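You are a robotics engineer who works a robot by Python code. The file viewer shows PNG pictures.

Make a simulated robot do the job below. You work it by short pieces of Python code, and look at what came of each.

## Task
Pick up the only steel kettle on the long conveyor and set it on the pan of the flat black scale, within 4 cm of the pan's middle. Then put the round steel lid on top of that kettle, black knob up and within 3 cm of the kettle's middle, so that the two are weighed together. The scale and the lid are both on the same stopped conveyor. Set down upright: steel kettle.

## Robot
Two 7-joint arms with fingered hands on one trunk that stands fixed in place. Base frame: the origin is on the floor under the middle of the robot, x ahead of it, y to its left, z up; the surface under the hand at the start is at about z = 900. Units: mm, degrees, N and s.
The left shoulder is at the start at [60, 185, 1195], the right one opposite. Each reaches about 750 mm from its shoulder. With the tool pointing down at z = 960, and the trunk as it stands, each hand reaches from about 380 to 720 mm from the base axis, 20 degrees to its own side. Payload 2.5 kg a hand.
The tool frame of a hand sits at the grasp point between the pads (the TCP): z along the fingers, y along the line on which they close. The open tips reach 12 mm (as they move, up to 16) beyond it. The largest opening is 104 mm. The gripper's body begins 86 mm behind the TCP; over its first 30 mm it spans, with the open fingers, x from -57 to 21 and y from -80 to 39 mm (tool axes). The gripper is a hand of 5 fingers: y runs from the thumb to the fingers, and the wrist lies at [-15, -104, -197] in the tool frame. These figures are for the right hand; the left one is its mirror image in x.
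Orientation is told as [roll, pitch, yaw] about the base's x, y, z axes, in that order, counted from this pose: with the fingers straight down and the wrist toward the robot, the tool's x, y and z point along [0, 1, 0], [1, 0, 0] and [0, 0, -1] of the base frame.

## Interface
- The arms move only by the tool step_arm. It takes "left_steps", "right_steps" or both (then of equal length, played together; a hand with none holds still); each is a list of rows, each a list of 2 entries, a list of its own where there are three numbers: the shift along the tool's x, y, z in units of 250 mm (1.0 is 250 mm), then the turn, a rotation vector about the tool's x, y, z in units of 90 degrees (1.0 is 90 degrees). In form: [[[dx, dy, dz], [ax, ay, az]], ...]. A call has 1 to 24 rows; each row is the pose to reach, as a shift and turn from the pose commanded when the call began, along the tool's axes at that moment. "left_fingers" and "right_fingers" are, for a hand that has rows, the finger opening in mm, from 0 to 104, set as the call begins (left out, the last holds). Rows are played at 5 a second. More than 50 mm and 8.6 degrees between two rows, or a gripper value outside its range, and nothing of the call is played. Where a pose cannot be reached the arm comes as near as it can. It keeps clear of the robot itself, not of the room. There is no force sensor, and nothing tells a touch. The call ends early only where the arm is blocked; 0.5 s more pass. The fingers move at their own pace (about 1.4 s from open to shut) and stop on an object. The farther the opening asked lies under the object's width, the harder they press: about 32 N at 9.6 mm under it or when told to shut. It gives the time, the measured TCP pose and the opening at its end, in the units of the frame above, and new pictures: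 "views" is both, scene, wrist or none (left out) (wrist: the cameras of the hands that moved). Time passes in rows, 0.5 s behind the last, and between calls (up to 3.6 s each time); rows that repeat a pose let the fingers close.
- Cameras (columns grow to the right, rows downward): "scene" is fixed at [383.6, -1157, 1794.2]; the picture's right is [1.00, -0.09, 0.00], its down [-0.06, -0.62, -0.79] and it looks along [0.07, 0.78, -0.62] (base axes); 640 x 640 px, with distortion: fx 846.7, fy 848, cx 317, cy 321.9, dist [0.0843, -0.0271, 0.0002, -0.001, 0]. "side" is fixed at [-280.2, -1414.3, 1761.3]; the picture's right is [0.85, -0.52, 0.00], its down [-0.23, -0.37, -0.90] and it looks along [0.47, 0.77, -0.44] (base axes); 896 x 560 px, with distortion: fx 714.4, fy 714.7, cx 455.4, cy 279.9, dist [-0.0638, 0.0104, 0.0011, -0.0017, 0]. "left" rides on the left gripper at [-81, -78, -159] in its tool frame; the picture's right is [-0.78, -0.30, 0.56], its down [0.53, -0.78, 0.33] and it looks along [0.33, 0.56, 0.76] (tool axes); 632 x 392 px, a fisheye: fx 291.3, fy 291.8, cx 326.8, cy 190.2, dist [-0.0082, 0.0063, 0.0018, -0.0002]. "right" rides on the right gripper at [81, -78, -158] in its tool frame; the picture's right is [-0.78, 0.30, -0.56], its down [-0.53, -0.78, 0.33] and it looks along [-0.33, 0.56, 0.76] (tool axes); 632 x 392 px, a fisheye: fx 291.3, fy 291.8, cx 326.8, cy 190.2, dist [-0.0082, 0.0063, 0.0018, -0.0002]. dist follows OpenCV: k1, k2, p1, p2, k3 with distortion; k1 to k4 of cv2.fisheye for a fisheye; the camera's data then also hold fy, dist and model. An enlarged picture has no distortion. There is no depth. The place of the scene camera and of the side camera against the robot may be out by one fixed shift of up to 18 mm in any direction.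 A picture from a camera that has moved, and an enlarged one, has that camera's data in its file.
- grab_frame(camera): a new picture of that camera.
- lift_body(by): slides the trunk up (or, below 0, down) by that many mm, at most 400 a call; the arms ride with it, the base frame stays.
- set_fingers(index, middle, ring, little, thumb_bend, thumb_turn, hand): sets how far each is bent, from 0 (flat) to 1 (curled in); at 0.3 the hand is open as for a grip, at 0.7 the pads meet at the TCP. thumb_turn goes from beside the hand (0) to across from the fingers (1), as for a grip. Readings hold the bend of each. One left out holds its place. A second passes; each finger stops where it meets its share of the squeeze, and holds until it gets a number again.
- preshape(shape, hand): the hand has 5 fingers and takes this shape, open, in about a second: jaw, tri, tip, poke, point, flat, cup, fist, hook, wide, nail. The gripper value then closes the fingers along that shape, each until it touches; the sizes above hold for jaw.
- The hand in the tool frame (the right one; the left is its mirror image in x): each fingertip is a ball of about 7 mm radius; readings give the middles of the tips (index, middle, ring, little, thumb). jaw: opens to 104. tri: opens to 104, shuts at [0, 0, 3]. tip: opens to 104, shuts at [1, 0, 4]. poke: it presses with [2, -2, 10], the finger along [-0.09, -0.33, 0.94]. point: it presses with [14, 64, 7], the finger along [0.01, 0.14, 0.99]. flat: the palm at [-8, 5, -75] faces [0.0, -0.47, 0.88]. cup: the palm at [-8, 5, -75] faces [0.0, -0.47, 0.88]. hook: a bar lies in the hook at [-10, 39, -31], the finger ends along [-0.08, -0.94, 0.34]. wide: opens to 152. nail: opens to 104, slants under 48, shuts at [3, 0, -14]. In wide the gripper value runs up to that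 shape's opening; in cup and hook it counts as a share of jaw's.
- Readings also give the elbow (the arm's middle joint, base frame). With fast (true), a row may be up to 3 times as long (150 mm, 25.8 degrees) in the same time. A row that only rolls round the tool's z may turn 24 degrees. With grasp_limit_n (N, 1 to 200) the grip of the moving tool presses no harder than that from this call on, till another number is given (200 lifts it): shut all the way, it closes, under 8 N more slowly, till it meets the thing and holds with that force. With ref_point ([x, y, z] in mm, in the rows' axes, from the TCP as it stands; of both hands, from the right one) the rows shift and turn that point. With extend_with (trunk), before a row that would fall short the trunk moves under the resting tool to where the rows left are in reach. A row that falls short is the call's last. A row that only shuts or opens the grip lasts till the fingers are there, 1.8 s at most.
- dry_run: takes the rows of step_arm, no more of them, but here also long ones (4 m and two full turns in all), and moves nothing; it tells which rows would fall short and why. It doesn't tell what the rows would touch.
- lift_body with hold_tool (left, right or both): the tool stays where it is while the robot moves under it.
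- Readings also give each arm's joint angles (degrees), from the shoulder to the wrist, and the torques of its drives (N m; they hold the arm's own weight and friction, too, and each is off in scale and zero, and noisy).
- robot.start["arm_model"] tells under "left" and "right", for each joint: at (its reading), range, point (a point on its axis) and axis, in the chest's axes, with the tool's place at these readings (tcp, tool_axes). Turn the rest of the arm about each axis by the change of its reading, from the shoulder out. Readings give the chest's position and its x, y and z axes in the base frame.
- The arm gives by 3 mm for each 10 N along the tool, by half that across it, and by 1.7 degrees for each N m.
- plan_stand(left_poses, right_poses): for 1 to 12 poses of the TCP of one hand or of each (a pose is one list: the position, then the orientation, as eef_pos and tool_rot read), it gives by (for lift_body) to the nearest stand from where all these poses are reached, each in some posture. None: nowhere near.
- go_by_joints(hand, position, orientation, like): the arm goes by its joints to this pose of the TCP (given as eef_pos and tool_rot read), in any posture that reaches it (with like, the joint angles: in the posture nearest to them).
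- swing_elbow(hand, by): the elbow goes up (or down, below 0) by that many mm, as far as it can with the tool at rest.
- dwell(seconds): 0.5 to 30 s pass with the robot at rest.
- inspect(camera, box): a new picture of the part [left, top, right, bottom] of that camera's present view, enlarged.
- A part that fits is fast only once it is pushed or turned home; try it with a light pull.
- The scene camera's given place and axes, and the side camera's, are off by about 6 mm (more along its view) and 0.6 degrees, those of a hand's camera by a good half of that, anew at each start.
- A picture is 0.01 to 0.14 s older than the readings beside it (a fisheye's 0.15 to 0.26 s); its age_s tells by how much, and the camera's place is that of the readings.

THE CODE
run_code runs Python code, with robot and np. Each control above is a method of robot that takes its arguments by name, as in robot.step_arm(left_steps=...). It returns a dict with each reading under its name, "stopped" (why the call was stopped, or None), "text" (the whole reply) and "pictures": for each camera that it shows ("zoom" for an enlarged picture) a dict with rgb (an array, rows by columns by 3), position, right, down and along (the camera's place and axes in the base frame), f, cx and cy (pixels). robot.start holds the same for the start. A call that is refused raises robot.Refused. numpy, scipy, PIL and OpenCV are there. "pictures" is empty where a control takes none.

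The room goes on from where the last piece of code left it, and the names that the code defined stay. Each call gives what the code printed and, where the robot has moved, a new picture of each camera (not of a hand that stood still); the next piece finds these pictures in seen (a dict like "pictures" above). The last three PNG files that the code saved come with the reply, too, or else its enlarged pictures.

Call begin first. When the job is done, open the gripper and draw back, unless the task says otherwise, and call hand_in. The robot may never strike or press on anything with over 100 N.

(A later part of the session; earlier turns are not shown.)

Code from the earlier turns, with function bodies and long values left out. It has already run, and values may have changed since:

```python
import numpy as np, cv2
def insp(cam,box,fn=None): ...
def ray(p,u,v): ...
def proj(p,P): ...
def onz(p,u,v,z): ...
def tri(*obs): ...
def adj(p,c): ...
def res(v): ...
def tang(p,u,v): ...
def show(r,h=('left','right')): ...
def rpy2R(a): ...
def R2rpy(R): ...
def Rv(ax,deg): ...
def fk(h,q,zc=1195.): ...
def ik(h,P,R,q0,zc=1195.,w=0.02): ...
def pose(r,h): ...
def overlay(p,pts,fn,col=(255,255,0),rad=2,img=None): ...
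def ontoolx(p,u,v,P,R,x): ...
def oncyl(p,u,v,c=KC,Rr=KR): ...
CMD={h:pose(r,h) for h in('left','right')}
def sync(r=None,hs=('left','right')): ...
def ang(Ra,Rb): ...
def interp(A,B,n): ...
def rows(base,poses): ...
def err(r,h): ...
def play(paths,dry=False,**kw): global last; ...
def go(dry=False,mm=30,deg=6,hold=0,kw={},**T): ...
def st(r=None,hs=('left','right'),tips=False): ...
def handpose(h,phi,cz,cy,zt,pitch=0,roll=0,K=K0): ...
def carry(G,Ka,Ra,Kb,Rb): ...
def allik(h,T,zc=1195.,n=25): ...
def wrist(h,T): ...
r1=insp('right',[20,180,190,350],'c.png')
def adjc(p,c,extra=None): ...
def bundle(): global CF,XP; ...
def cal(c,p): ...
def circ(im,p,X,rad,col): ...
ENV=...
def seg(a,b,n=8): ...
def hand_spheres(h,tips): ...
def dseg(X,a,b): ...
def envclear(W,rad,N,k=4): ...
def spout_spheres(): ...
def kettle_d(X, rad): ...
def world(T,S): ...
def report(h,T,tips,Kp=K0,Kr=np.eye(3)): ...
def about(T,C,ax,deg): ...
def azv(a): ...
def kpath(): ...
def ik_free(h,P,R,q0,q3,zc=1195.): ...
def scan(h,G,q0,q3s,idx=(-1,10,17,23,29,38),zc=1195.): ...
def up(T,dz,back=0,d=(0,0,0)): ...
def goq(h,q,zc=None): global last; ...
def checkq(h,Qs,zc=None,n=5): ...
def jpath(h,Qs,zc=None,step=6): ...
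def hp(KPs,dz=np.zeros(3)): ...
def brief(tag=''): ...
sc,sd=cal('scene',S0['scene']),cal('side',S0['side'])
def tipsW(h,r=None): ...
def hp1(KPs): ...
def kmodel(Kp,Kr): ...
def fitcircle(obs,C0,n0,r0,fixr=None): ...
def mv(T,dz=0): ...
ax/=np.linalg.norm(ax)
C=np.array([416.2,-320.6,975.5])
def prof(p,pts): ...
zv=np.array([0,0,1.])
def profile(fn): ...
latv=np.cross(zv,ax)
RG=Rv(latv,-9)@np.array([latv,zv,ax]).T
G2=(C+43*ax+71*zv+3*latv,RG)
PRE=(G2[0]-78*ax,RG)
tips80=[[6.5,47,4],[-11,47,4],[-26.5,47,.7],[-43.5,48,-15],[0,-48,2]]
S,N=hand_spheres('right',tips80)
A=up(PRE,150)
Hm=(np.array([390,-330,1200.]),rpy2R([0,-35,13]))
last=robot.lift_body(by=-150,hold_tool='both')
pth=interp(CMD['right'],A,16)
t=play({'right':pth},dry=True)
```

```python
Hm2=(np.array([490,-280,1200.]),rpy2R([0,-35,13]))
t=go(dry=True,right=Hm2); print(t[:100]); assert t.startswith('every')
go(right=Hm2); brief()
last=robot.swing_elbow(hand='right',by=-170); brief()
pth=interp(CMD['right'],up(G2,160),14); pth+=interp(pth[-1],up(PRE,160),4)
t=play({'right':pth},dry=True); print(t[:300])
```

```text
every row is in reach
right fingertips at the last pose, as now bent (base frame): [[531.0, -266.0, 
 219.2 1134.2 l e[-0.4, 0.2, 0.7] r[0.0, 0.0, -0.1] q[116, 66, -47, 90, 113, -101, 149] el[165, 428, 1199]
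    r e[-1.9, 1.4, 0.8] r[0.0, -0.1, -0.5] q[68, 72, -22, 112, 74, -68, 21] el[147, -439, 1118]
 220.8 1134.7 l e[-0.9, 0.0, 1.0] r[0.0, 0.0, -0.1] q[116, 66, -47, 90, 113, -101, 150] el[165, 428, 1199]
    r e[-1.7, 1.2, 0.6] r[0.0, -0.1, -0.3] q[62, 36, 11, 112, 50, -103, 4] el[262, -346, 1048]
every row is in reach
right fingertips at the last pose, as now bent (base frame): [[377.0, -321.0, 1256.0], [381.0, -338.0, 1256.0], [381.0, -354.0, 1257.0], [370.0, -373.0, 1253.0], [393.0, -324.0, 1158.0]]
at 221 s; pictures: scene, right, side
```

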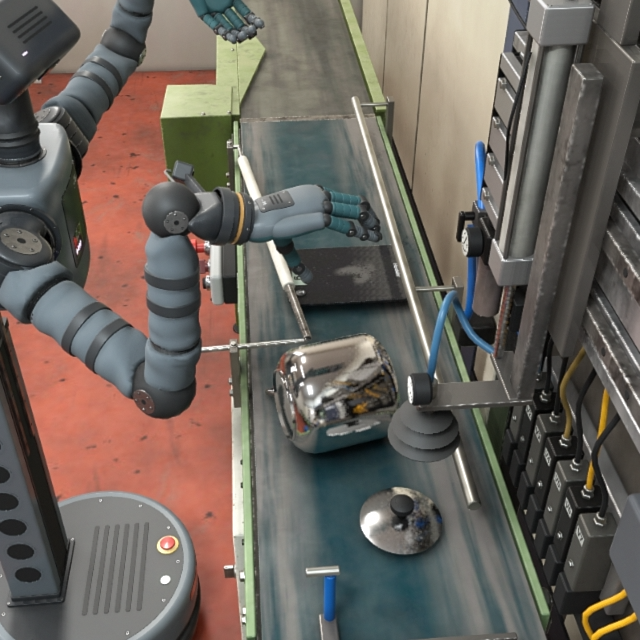

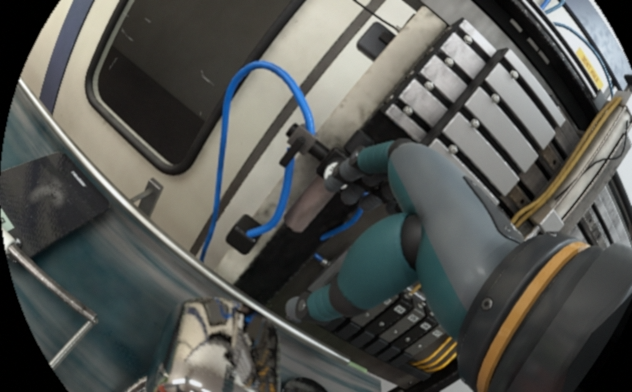

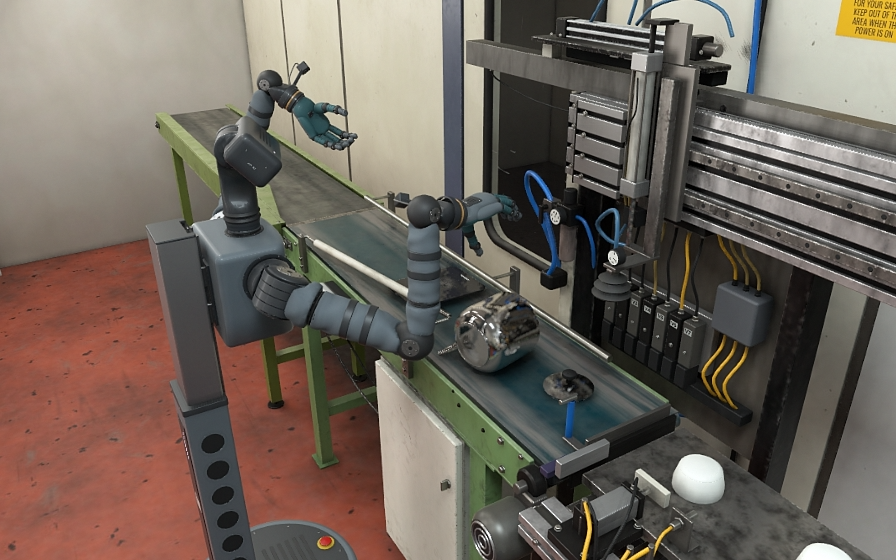

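```python
ENV['cab']=([380,-500,500],[380,-130,800],50)
def armclear(h,q=None,zc=None):
    q=last[h+'_joint angles'] if q is None else q; zc=zc or last['chest position'][2]
    pts=fk(h,q,zc)[2]; W=np.r_[seg(pts[1],pts[3],6),seg(pts[3],pts[5],8)]; rad=np.r_[[48]*6,np.linspace(46,38,8)]
    out=[]
    for n,(a,b,r) in ENV.items():
        d=dseg(W,a,b)-r-rad; out.append((round(float(d.min())),n))
    dx=np.maximum(335-W[:,0],0); dz=np.maximum(W[:,2]-900,0); out.append((round(float((np.hypot(dx,dz)-rad).min())),'conveyor'))
    return sorted(out)[:2]
for a in range(0,18,3):
    play({'right':pth[a:a+3]}); print(last['right_joint angles'],last['right_elbow'],armclear('right'))
    if armclear('right')[0][0]<35: break
st()
```

```text
[48.9, 31.8, 23.0, 121.3, 51.1, -90.8, -1.1] [242.7, -333.6, 999.0] [(88, 'conveyor'), (103, 'edge')]
[38.8, 23.2, 33.1, 126.9, 53.5, -78.8, -10.1] [225.4, -301.0, 956.4] [(74, 'conveyor'), (91, 'edge')]
[30.8, 13.7, 40.0, 128.2, 61.9, -64.3, -24.2] [205.4, -258.9, 920.4] [(82, 'conveyor'), (87, 'cross')]
[20.1, 12.7, 38.8, 124.6, 81.5, -42.7, -42.1] [163.5, -257.5, 895.1] [(106, 'conveyor'), (113, 'cross')]
[13.3, 12.5, 39.7, 123.9, 102.9, -34.6, -60.4] [134.9, -257.4, 882.0] [(113, 'conveyor'), (129, 'edge')]
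[5.9, 12.5, 51.0, 131.1, 108.6, -38.4, -54.9] [98.5, -258.7, 879.8] [(152, 'conveyor'), (164, 'cross')]
t 227.7 stopped None chest [2.5, 0.9, 1134.0]
left [398.3, 229.6, 1333.3] [-82.5, 65.0, 36.3] err [-1.6 -0.8  1.7] [ 0.   0.  -0.1] gap 59.4 elbow [165.1, 426.3, 1199.6] 
   q [115.3, 66.3, -47.0, 90.3, 112.9, -100.4, 149.3] tau [5.81, -2.75, 3.26, -0.72, 0.0, 0.9, -0.03]
right [382.0, -326.5, 1206.7] [-178.8, -81.2, -168.4] err [ 0.6 -0.8  0.2] [-0.2  0.2 -0.5] gap 83.2 elbow [98.5, -258.7, 879.8] 
   q [5.9, 12.5, 51.0, 131.1, 108.6, -38.4, -54.9] tau [5.55, 6.19, 0.26, 2.41, 0.24, 0.91, 0.02]
at 228 s; pictures: scene, right, side
```

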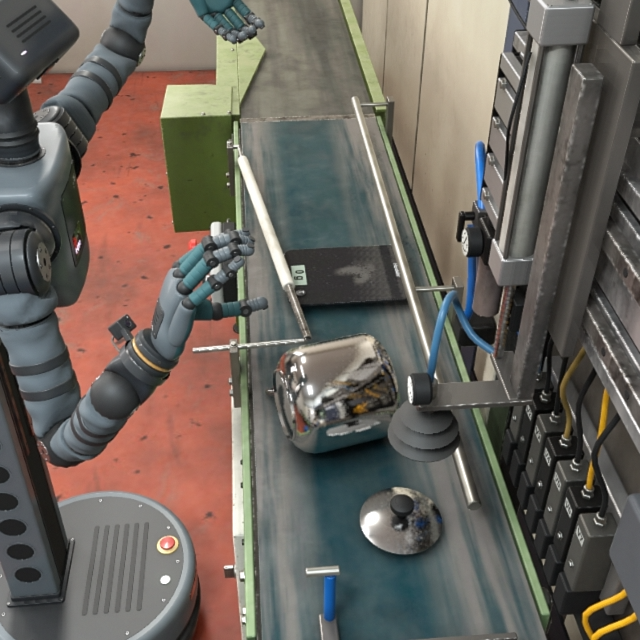

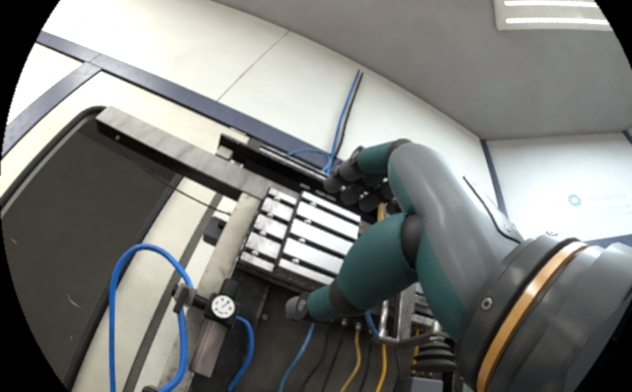

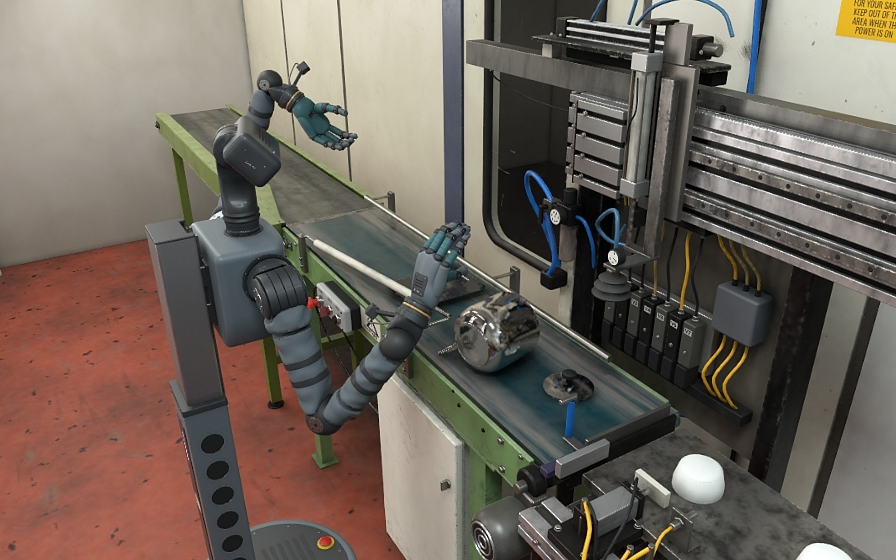

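```python
print('cabinet corner',tri((cal('right',r1),498,225),(sd,458,449)))
last=robot.lift_body(by=-160)
for h in CMD: CMD[h]=(CMD[h][0]+[0,0,-160],CMD[h][1])
st(tips=True); print(armclear('right'),armclear('left'))
z4=insp('side',[390,250,560,400],'a.png'); z3=insp('scene',[170,280,420,480],'b.png')
```

```text
cabinet corner (array([ 337.9, -387.8,  779.4]), [1.4, 1.4])
t 230.3 stopped None chest [4.1, 1.3, 975.7]
left [399.3, 230.5, 1173.9] [-82.6, 65.0, 36.3] err [-0.6  0.1  2.3] [-0. -0. -0.] gap 59.4 elbow [162.5, 428.1, 1045.0] 
   q [115.8, 66.4, -47.8, 90.2, 113.1, -100.2, 149.2] tau [5.19, -2.65, 3.26, -0.46, 0.03, 1.0, -0.06]
   bend [0.47, 0.47, 0.47, 0.47, 0.47, 1.0] tips [[-5.8, 37.4, 4.0], [10.7, 36.5, 3.8], [28.6, 37.8, -0.5], [43.8, 40.0, -12.6], [0.3, -38.1, 3.3]]
right [382.2, -325.4, 1048.2] [-178.6, -81.1, -168.5] err [0.8 0.3 1.7] [-0.2  0.1 -0.4] gap 83.2 elbow [96.5, -259.8, 714.3] 
   q [5.6, 13.1, 50.7, 131.2, 108.9, -37.6, -55.0] tau [4.32, 4.99, 0.23, 2.4, 0.41, 0.6, -0.06]
   bend [0.38, 0.38, 0.38, 0.39, 0.37, 0.98] tips [[5.7, 49.1, 3.2], [-10.7, 49.1, 3.9], [-26.6, 49.5, 0.4], [-44.0, 49.0, -15.6], [0.7, -49.7, 3.0]]
[(88, 'conveyor'), (105, 'edge')] [(173, 'conveyor'), (210, 'edge')]
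at 230 s; pictures: scene, right, left, side, a.png, b.png
```

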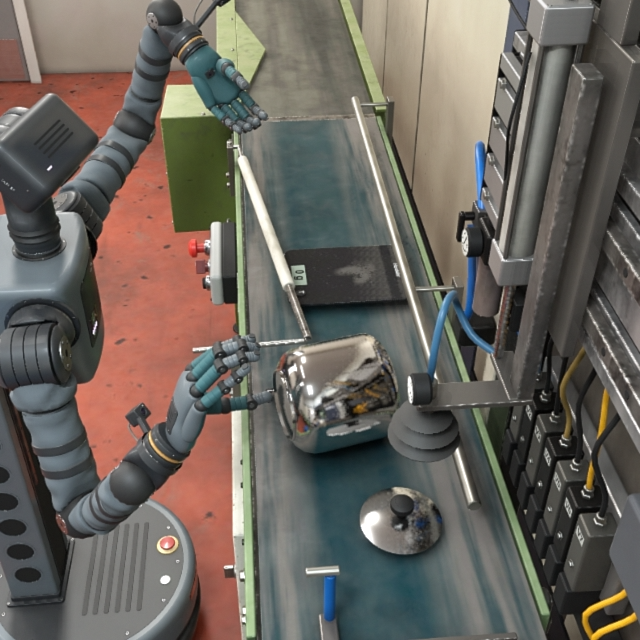

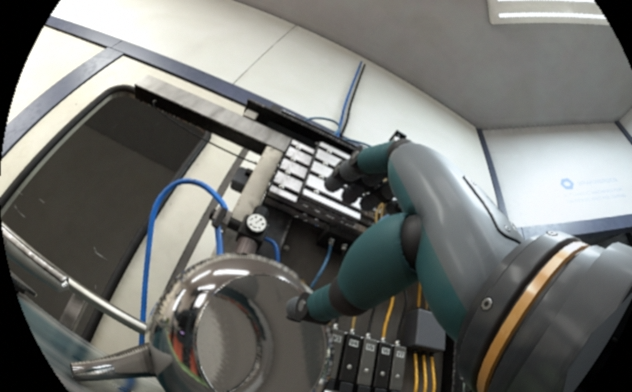

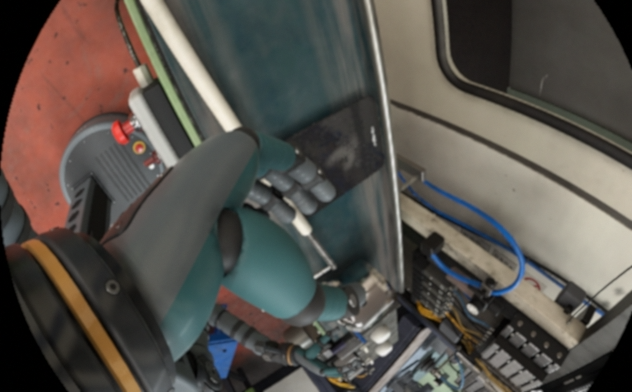

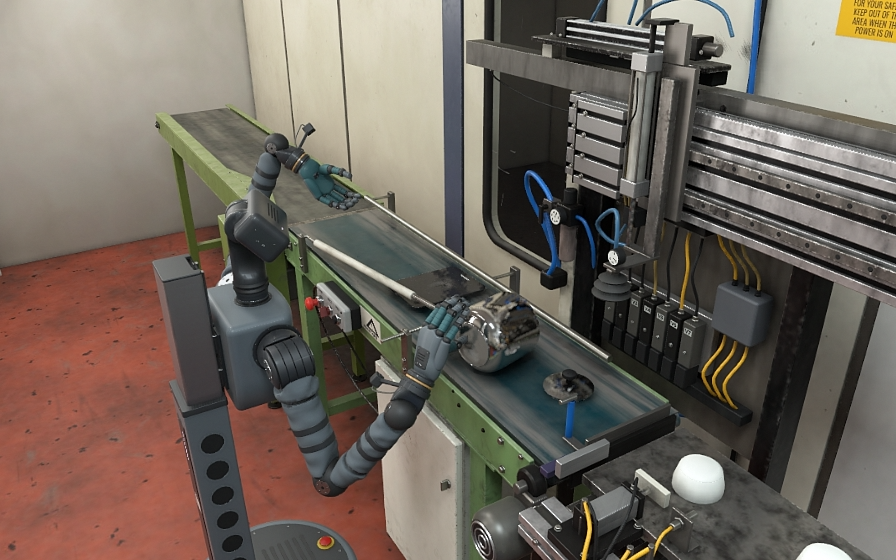

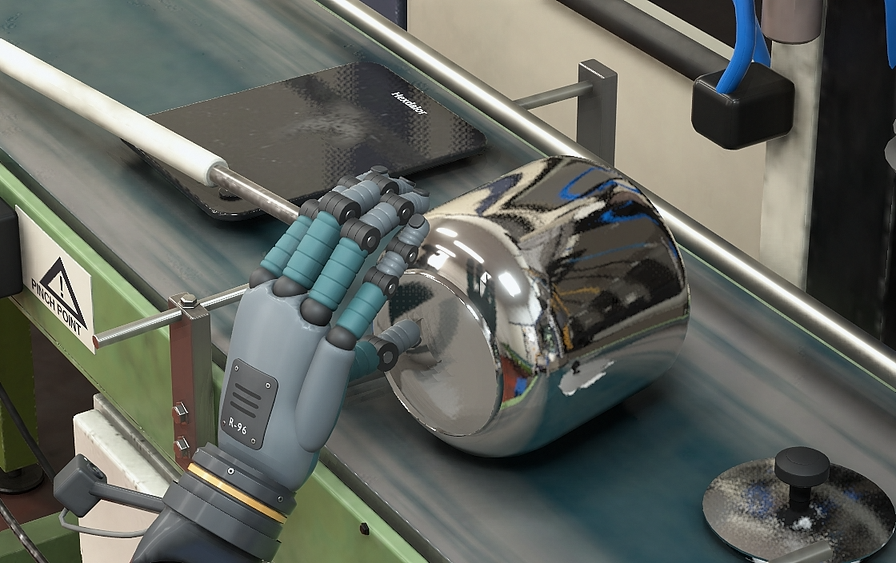

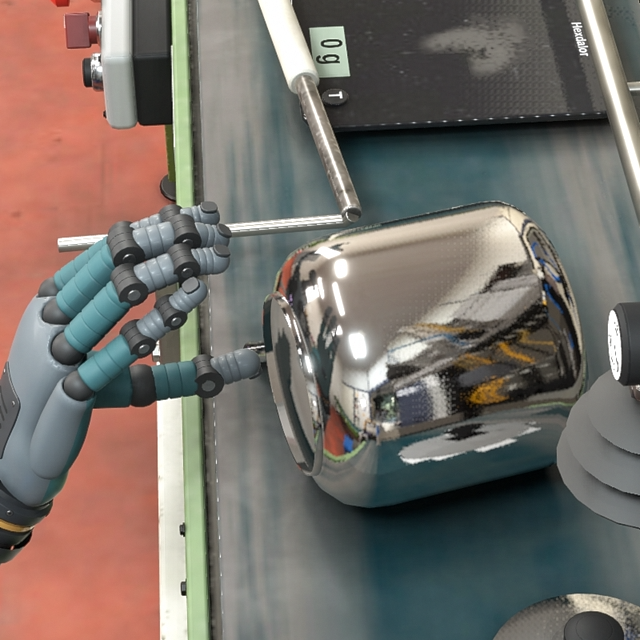

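```python
tau_free=np.array(last['right_joint torques'])
go(right=(G2[0]-30*ax,RG),mm=6); print(armclear('right')); brief()
go(right=G2,mm=5,hold=1); print(armclear('right')); st(hs=['right'],tips=True)
z4=insp('side',[400,270,560,410],'a.png'); z3=insp('scene',[190,310,410,490],'b.png')
```

```text
[(43, 'conveyor'), (60, 'edge')]
 232.5 975.7 l e[-1.1, -0.6, 1.7] r[0.0, 0.0, -0.1] q[116, 66, -48, 90, 113, -100, 149] el[160, 427, 1040]
    r e[-0.8, -1.4, 1.2] r[-0.2, 0.1, -0.5] q[12, 13, 42, 126, 104, -35, -59] el[129, -259, 725]
[(14, 'conveyor'), (31, 'edge')]
t 234.0 stopped None chest [1.6, 0.7, 976.0]
right [458.0, -309.2, 1046.8] [-178.9, -81.1, -168.1] err [ 0.6 -1.4  0.3] [-0.2  0.1 -0.3] gap 83.2 elbow [149.2, -252.7, 730.1] 
   q [16.0, 12.2, 36.8, 121.0, 102.0, -33.9, -62.4] tau [7.46, 5.09, 0.27, 2.78, 0.27, 0.71, 0.03]
   bend [0.38, 0.38, 0.38, 0.39, 0.37, 0.98] tips [[5.7, 49.1, 3.2], [-10.7, 49.1, 3.9], [-26.6, 49.5, 0.4], [-44.0, 49.0, -15.6], [0.7, -49.7, 3.0]]
at 234 s; pictures: scene, right, side, a.png, b.png
```

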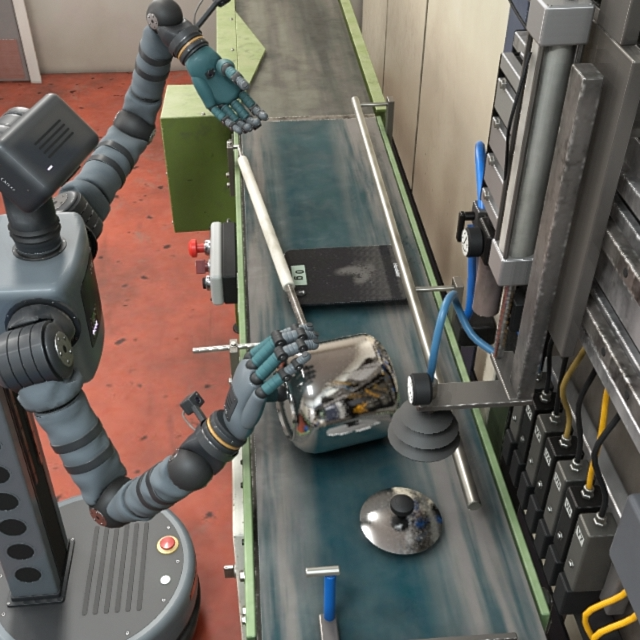

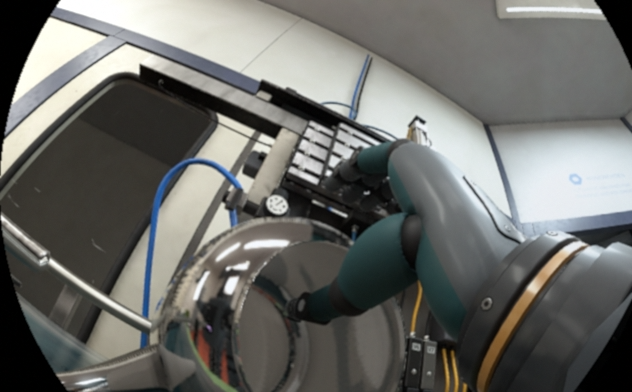

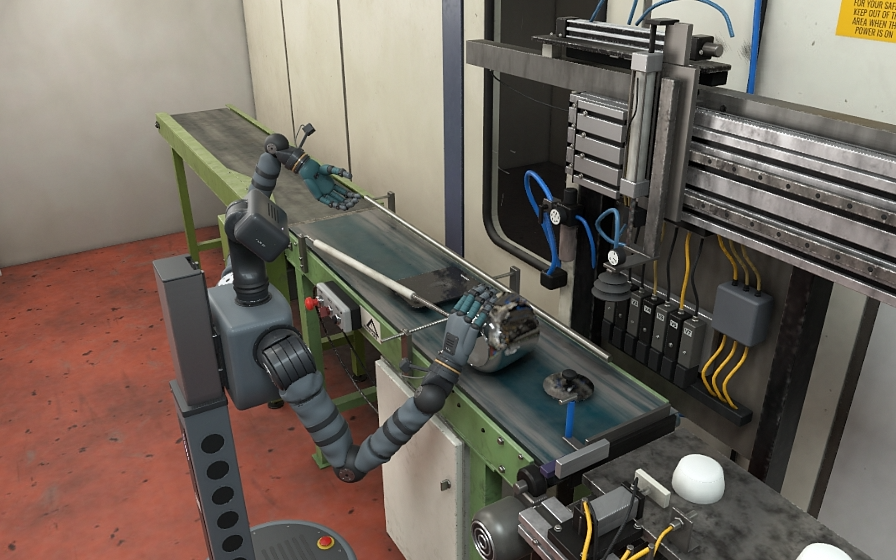

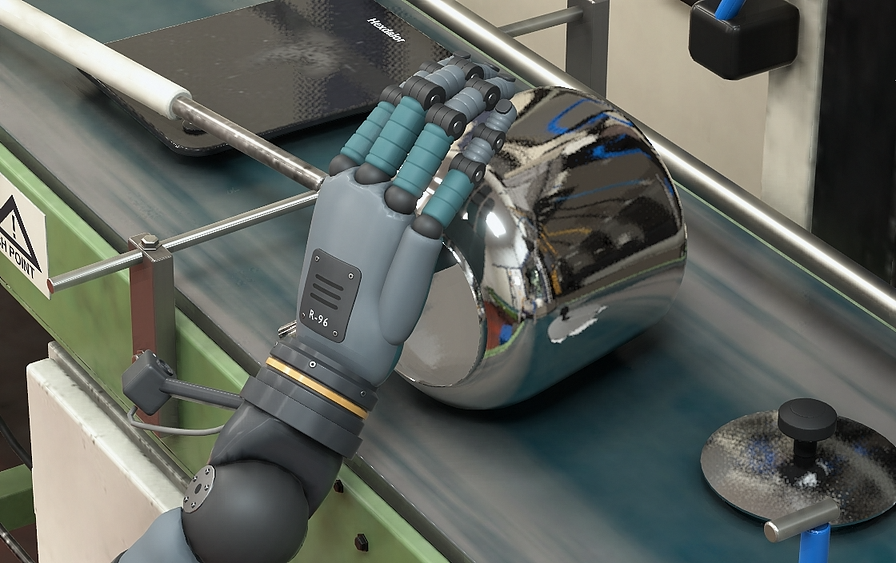

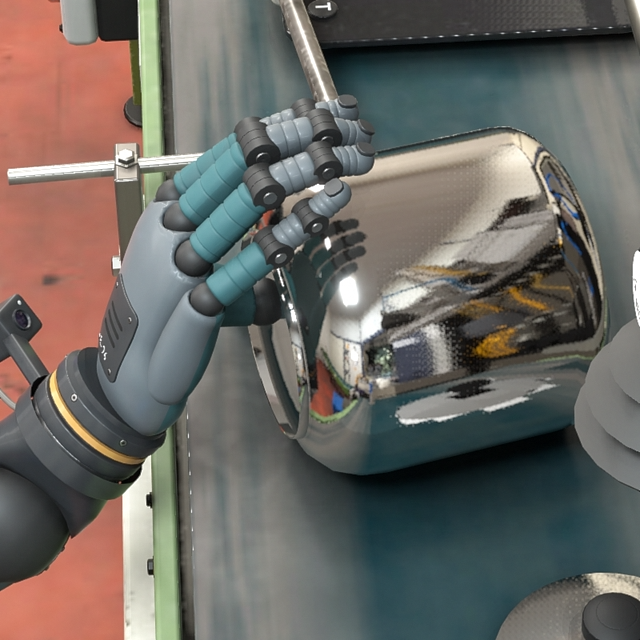

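```python
for w in(50,30,18):
    play({'right':[CMD['right']]*2},right_fingers=w,grasp_limit_n=32); print(w,last['right_finger_gap'],last['right_fingertips'],err(last,'right'))
play({'right':[CMD['right']]*5},right_fingers=0); st(hs=['right'],tips=True)
z4=insp('side',[400,270,560,410],'a.png'); z3=insp('scene',[190,310,410,490],'b.png'); insp('right',[170,130,440,392],'c.png')
```

```text
50 49.4 [[6.0, 30.6, 4.4], [-11.7, 31.5, 3.3], [-27.3, 32.6, -0.8], [-41.6, 34.7, -11.6], [0.1, -33.9, 3.2]] (array([ 0.1, -1.5,  0.3]), array([-0.2,  0.1, -0.2]))
30 27.5 [[5.7, 22.1, 4.1], [-11.7, 22.1, 4.0], [-27.7, 23.0, 0.5], [-42.1, 25.4, -12.0], [0.4, -20.6, 2.5]] (array([ 0.1, -1.5,  0.3]), array([-0.2,  0.1, -0.2]))
18 17.3 [[6.6, 15.5, 3.9], [-10.3, 14.1, 4.0], [-27.3, 17.4, 0.2], [-41.8, 19.5, -11.7], [0.5, -16.3, 2.9]] (array([ 0.1, -1.5,  0.3]), array([-0.2,  0.1, -0.2]))
t 240.3 stopped None chest [1.9, 0.5, 976.0]
right [457.9, -309.5, 1046.7] [-177.9, -80.9, -169.2] err [ 0.5 -1.7  0.2] [-0.3 -0.2 -0.4] gap 0.2 elbow [146.3, -252.8, 728.9] 
   q [16.1, 12.0, 37.0, 121.0, 102.4, -34.2, -63.1] tau [8.62, 4.57, 0.42, 3.61, 0.65, 0.84, 0.17]
   bend [0.7, 0.71, 0.71, 0.72, 0.69, 1.0] tips [[6.0, 5.9, 3.9], [-11.3, 2.9, 4.1], [-27.5, -0.2, 0.4], [-42.0, 1.6, -11.3], [0.8, -6.0, 2.3]]
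at 240 s; pictures: scene, right, side, a.png, b.png, c.png
```

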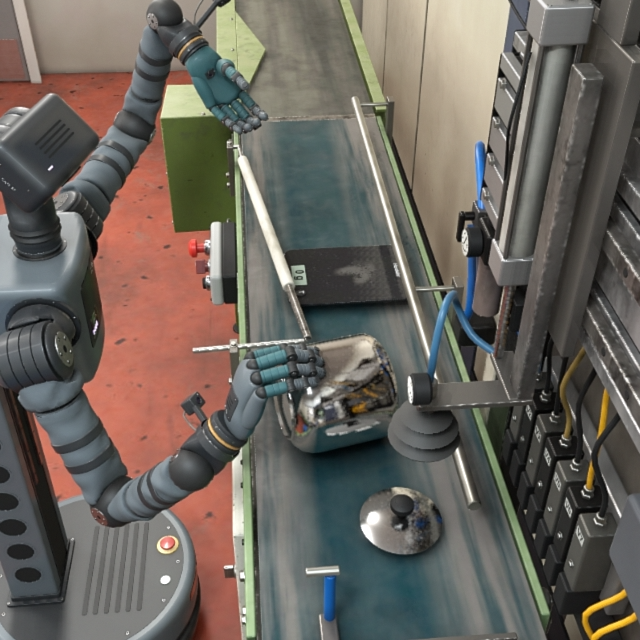

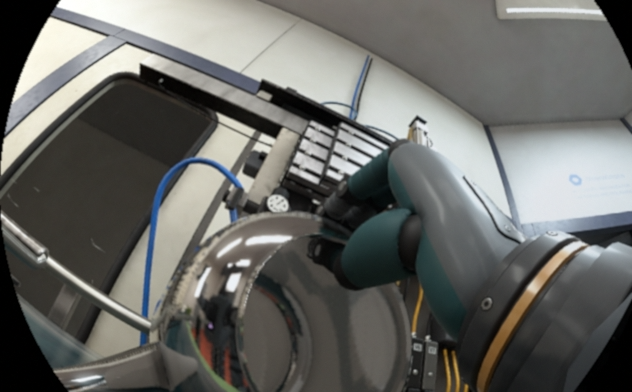

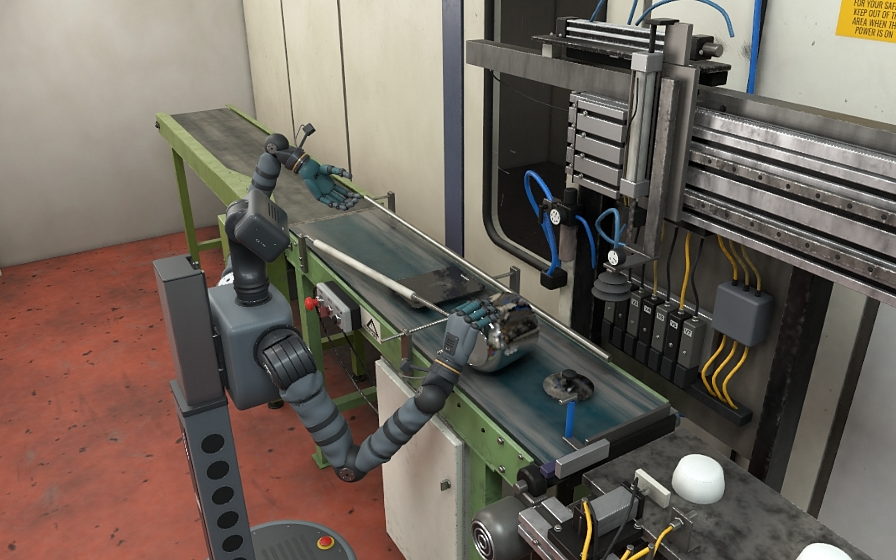

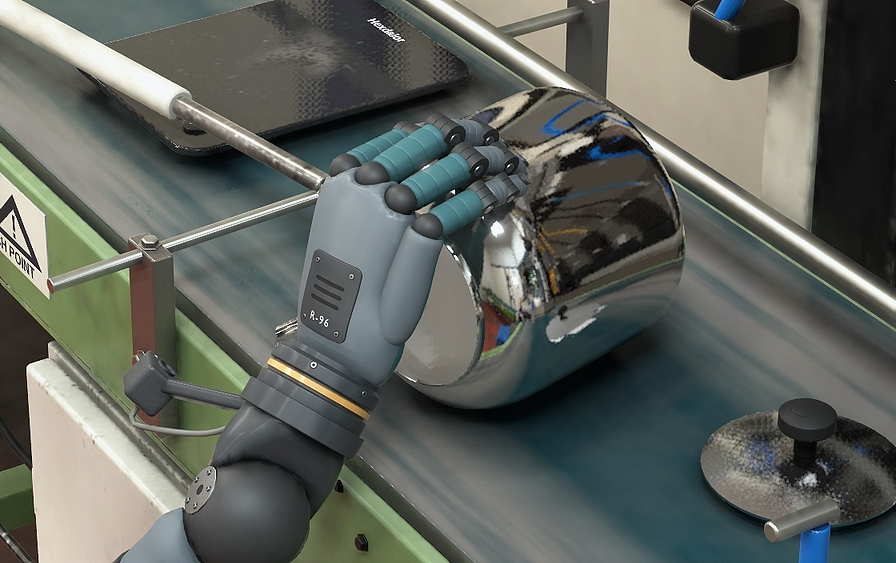

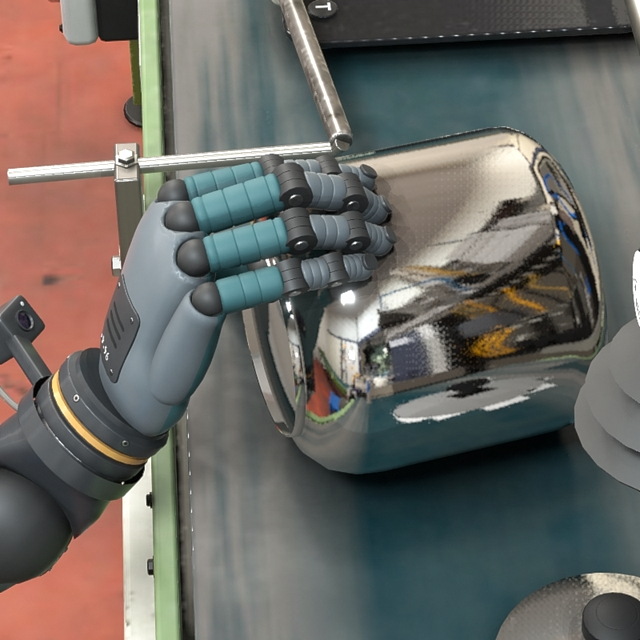

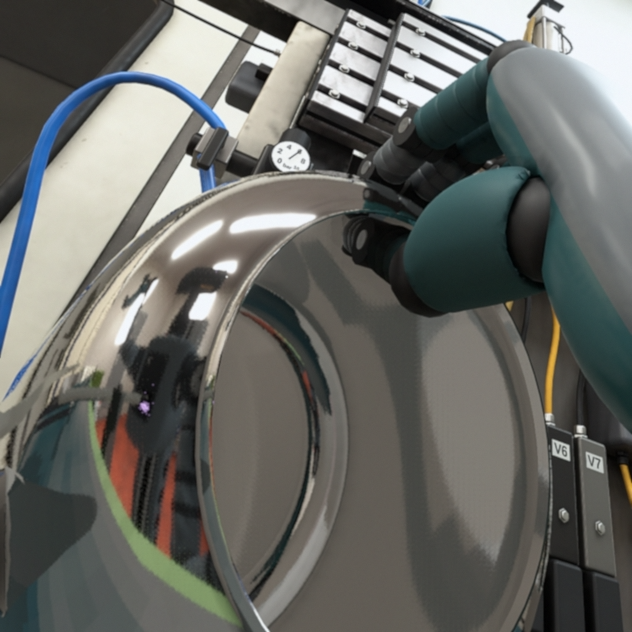

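```python
KA=C+74*ax
def sup(th): t=np.radians(th); return 55*np.sin(t)+54.4*np.cos(t)+20
def turn2(th,cl=10,dx=0):
    D=Rv(latv,th); Kp=np.array([KA[0]+dx,KA[1],901+cl+sup(th)])
    return (Kp+D@(G2[0]-KA),D@G2[1]),Kp,D
p1=[turn2(0,c)[0] for c in(2,4,6,8,10)]+[turn2(t)[0] for t in np.arange(1.5,15.1,1.5)]
print(play({'right':[turn2(t)[0] for t in np.arange(5,91,5)]},dry=True)[:250])
play({'right':p1+[p1[-1]]}); st(hs=['right'],tips=True); print(armclear('right'))
KR0=np.array([-zv,latv,ax]).T   # kettle frame while lying
z4=insp('side',[400,255,560,395]); z3=insp('scene',[190,290,420,480]); insp('right',[170,130,440,392],'c.png')
_,Kp,D=turn2(15)
overlay(cal('scene',z3),kmodel(Kp,D@KR0),'b.png',rad=1.2);overlay(cal('side',z4),kmodel(Kp,D@KR0),'a.png',rad=1.2);
```

```text
every row is in reach
right fingertips at the last pose, as now bent (base frame): [[563.0, -278.0, 1015.0], [564.0, -295.0, 1015.0], [564.0, -312.0, 1018.0], [567.0, -326.0, 1030.0], [552.0, -285.0, 1015.0]]
t 244.6 stopped None chest [2.0, 0.2, 975.5]
right [477.9, -302.9, 1075.0] [1.3, -84.2, 11.4] err [1.6 0.5 0.6] [ 0.2 -0.2 -0.5] gap 0.2 elbow [156.2, -332.7, 768.1] 
   q [21.1, 30.0, 30.8, 124.3, 66.9, -37.0, -16.6] tau [9.13, 6.19, 1.91, 3.0, 0.36, 2.61, 0.15]
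   bend [0.7, 0.71, 0.72, 0.72, 0.7, 1.0] tips [[4.7, 5.7, 4.0], [-12.0, 2.4, 2.9], [-28.0, -1.0, 0.6], [-42.0, 1.6, -11.3], [0.8, -6.0, 2.3]]
[(56, 'conveyor'), (73, 'edge')]
at 245 s; pictures: scene, right, side, c.png, b.png, a.png
```

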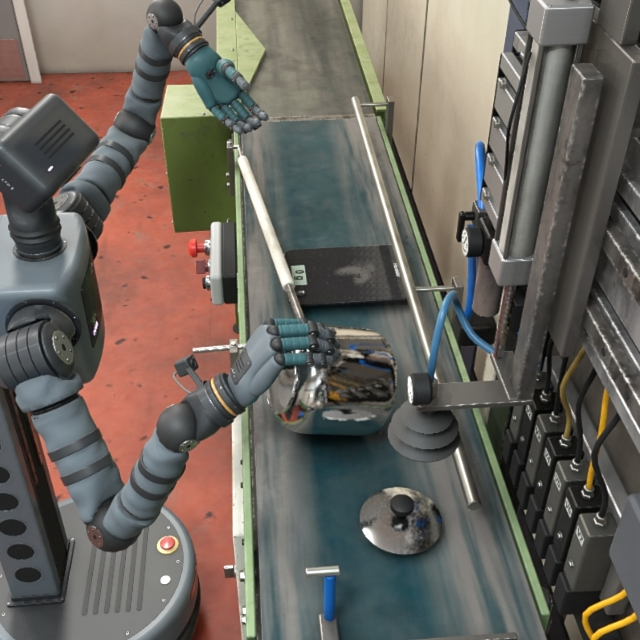

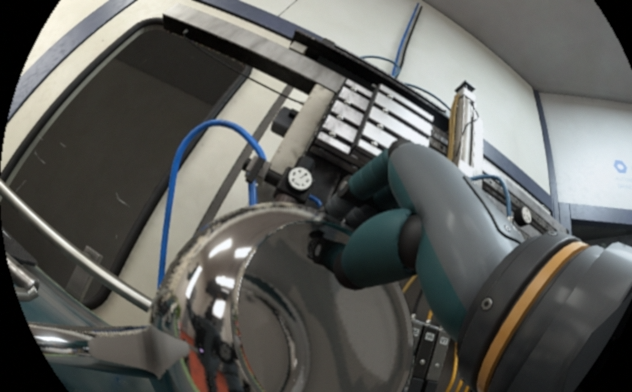

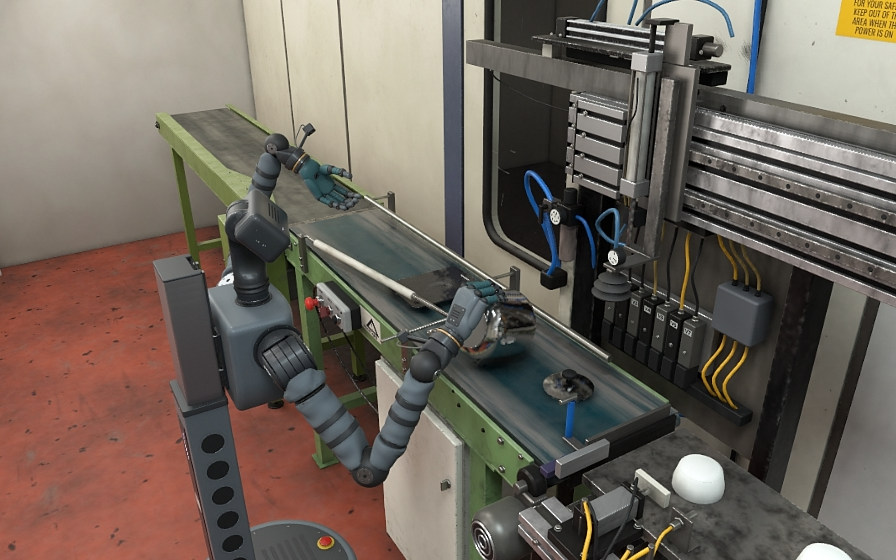

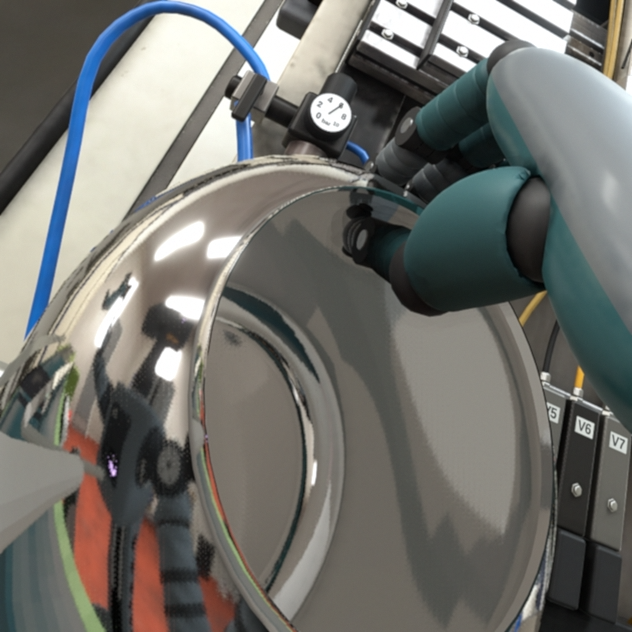

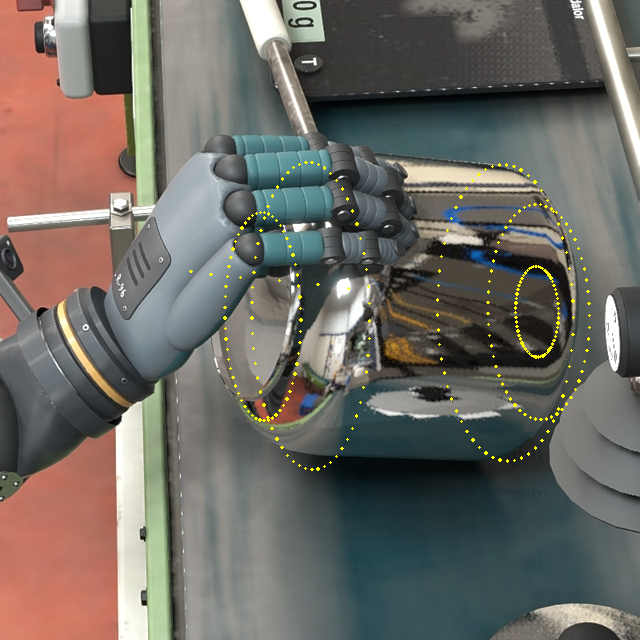

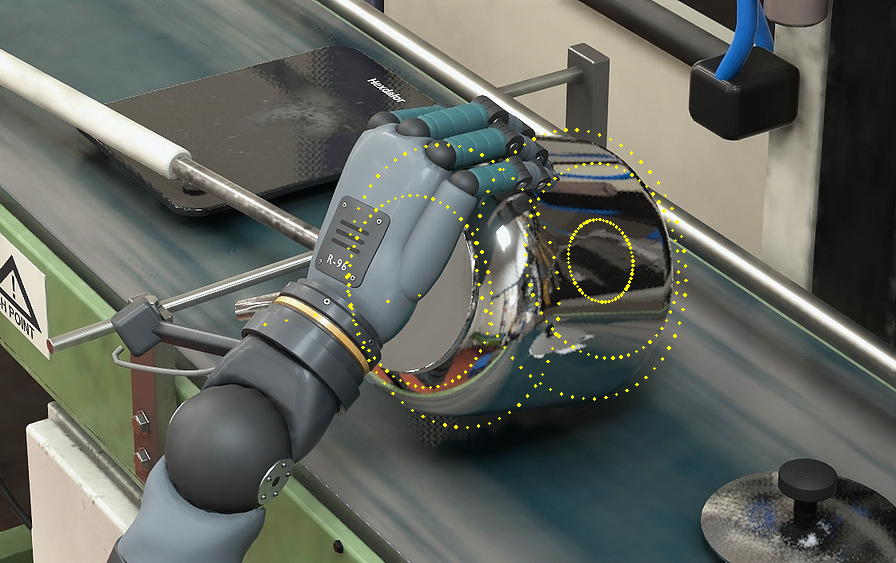

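```python
play({'right':[turn2(t,14)[0] for t in np.arange(17,33,2.)]}); print(last['right_joint angles'],last['right_elbow'],armclear('right'))
play({'right':[turn2(t,14)[0] for t in np.arange(34,50.1,2.)]}); st(hs=['right'],tips=True); print(armclear('right'))
def look2(th,cl=14,dx=0):
    global z3,z4
    z4=insp('side',[410,250,570,390]); z3=insp('scene',[220,280,430,480]); insp('right',[170,130,440,392],'c.png')
    _,Kp,D=turn2(th,cl,dx)
    overlay(cal('scene',z3),kmodel(Kp,D@KR0),'b.png',rad=1.2);overlay(cal('side',z4),kmodel(Kp,D@KR0),'a.png',rad=1.2)
look2(50)
```

```text
[35.5, 42.1, 22.3, 119.5, 58.2, -55.6, 1.1] [189.8, -372.4, 829.4] [(67, 'conveyor'), (84, 'edge')]
t 248.9 stopped None chest [2.4, -0.0, 974.6]
right [522.2, -293.0, 1081.5] [-0.1, -48.7, 13.2] err [ 1.1 -0.2  0. ] [-0.1  0.3 -0.1] gap 0.2 elbow [212.4, -392.9, 899.7] 
   q [57.4, 51.0, 2.5, 107.6, 60.0, -72.5, 7.6] tau [12.61, 4.93, 2.76, 1.61, -0.28, 2.67, 0.19]
   bend [0.7, 0.71, 0.72, 0.72, 0.69, 1.0] tips [[4.7, 5.7, 4.0], [-12.0, 2.4, 2.9], [-28.0, -1.0, 0.6], [-42.0, 1.6, -11.3], [-0.7, -6.4, 2.0]]
[(68, 'conveyor'), (84, 'edge')]
at 249 s; pictures: scene, right, side, c.png, b.png, a.png
```

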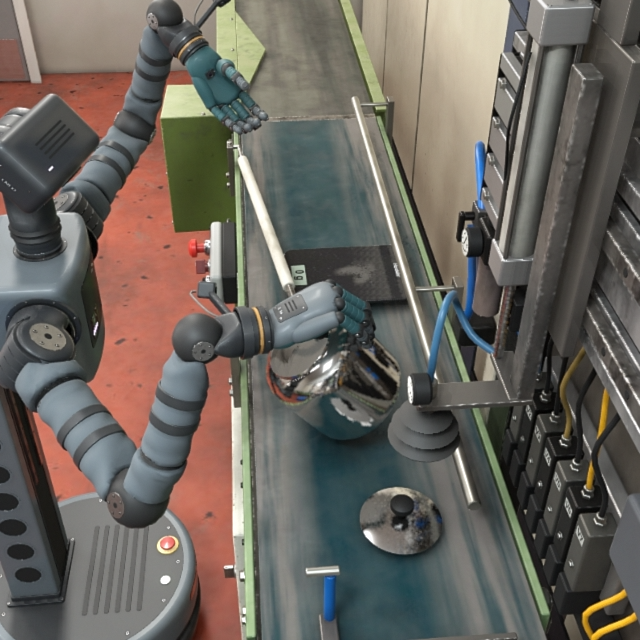

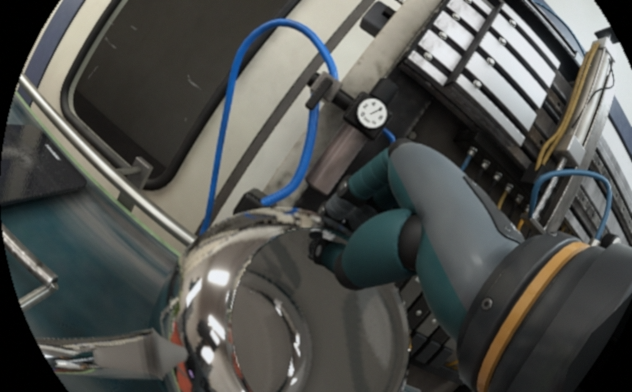

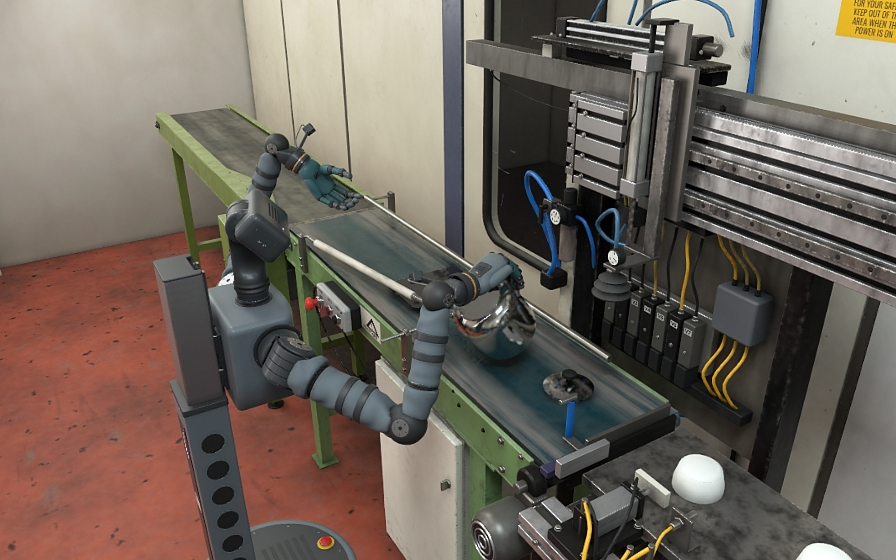

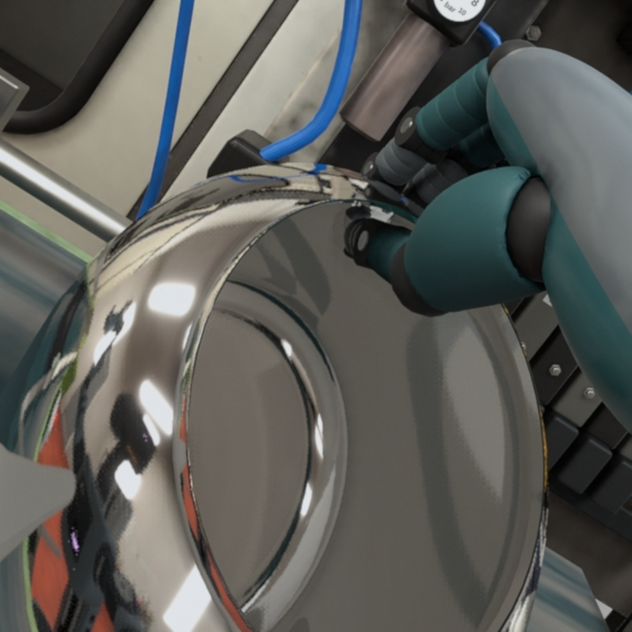

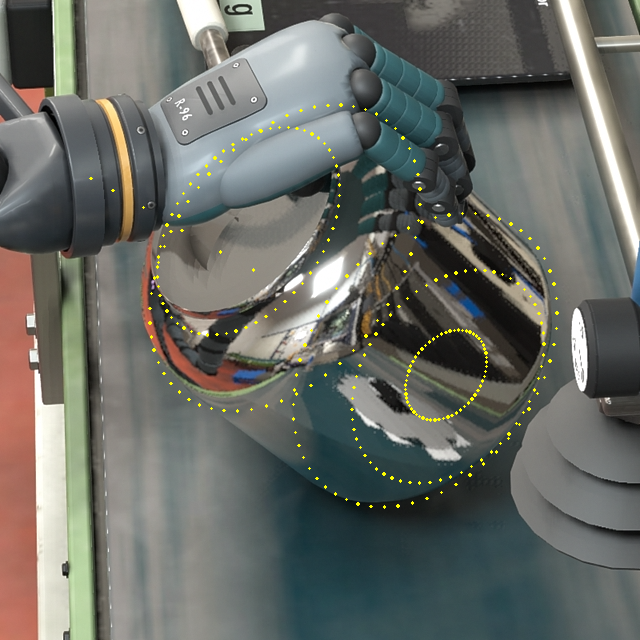

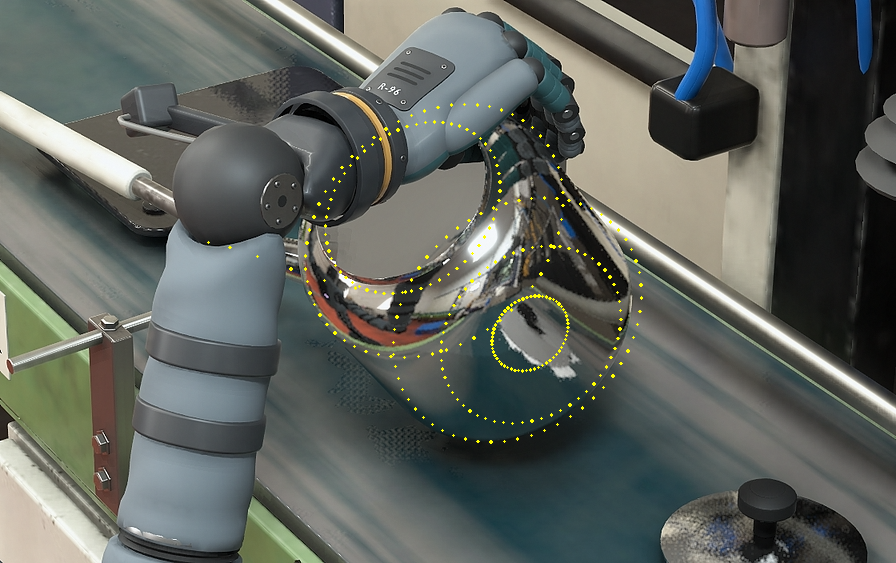

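```python
play({'right':[turn2(t,18)[0] for t in np.arange(52,62.1,2.)]})
last=robot.lift_body(by=150,hold_tool='right'); sync(hs=['left']); print(last['stopped']); brief()
pth=[turn2(t,18)[0] for t in np.arange(64,90.1,2.)]
t=play({'right':pth},dry=True); print(t[:200]); assert t.startswith('every')
play({'right':pth+[pth[-1]]}); st(hs=['right'],tips=True); print(armclear('right'))
look2(90,18)
```

```text
None
 253.2 1123.1 l e[0.0, 0.0, 0.0] r[0.0, 0.0, 0.0] q[116, 66, -48, 90, 113, -100, 149] el[163, 426, 1188]
    r e[0.8, 1.0, 1.5] r[-0.1, -0.1, -0.2] q[31, 50, 6, 112, 56, -64, 5] el[166, -394, 986]
every row is in reach
right fingertips at the last pose, as now bent (base frame): [[562.0, -277.0, 1023.0], [563.0, -297.0, 1023.0], [564.0, -311.0, 1027.0], [567.0, -326.0, 1039.0], [552.0, -288.0, 
t 256.4 stopped None chest [5.5, -0.1, 1124.1]
right [558.1, -285.0, 1026.4] [0.0, -9.0, 12.9] err [ 1.4 -0.5  1.4] [ 0.   0.  -0.3] gap 0.2 elbow [238.5, -367.8, 1037.5] 
   q [58.8, 44.7, -18.5, 89.3, 55.3, -87.4, 3.1] tau [14.44, 3.2, 3.28, 2.38, 0.04, 1.61, 0.08]
   bend [0.7, 0.71, 0.72, 0.72, 0.7, 1.0] tips [[6.4, 6.2, 4.1], [-10.6, 2.9, 4.0], [-27.4, -1.2, 0.4], [-42.0, 1.6, -11.3], [0.3, -6.7, 1.7]]
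[(121, 'conveyor'), (133, 'edge')]
at 256 s; pictures: scene, right, left, side, c.png, b.png, a.png
```

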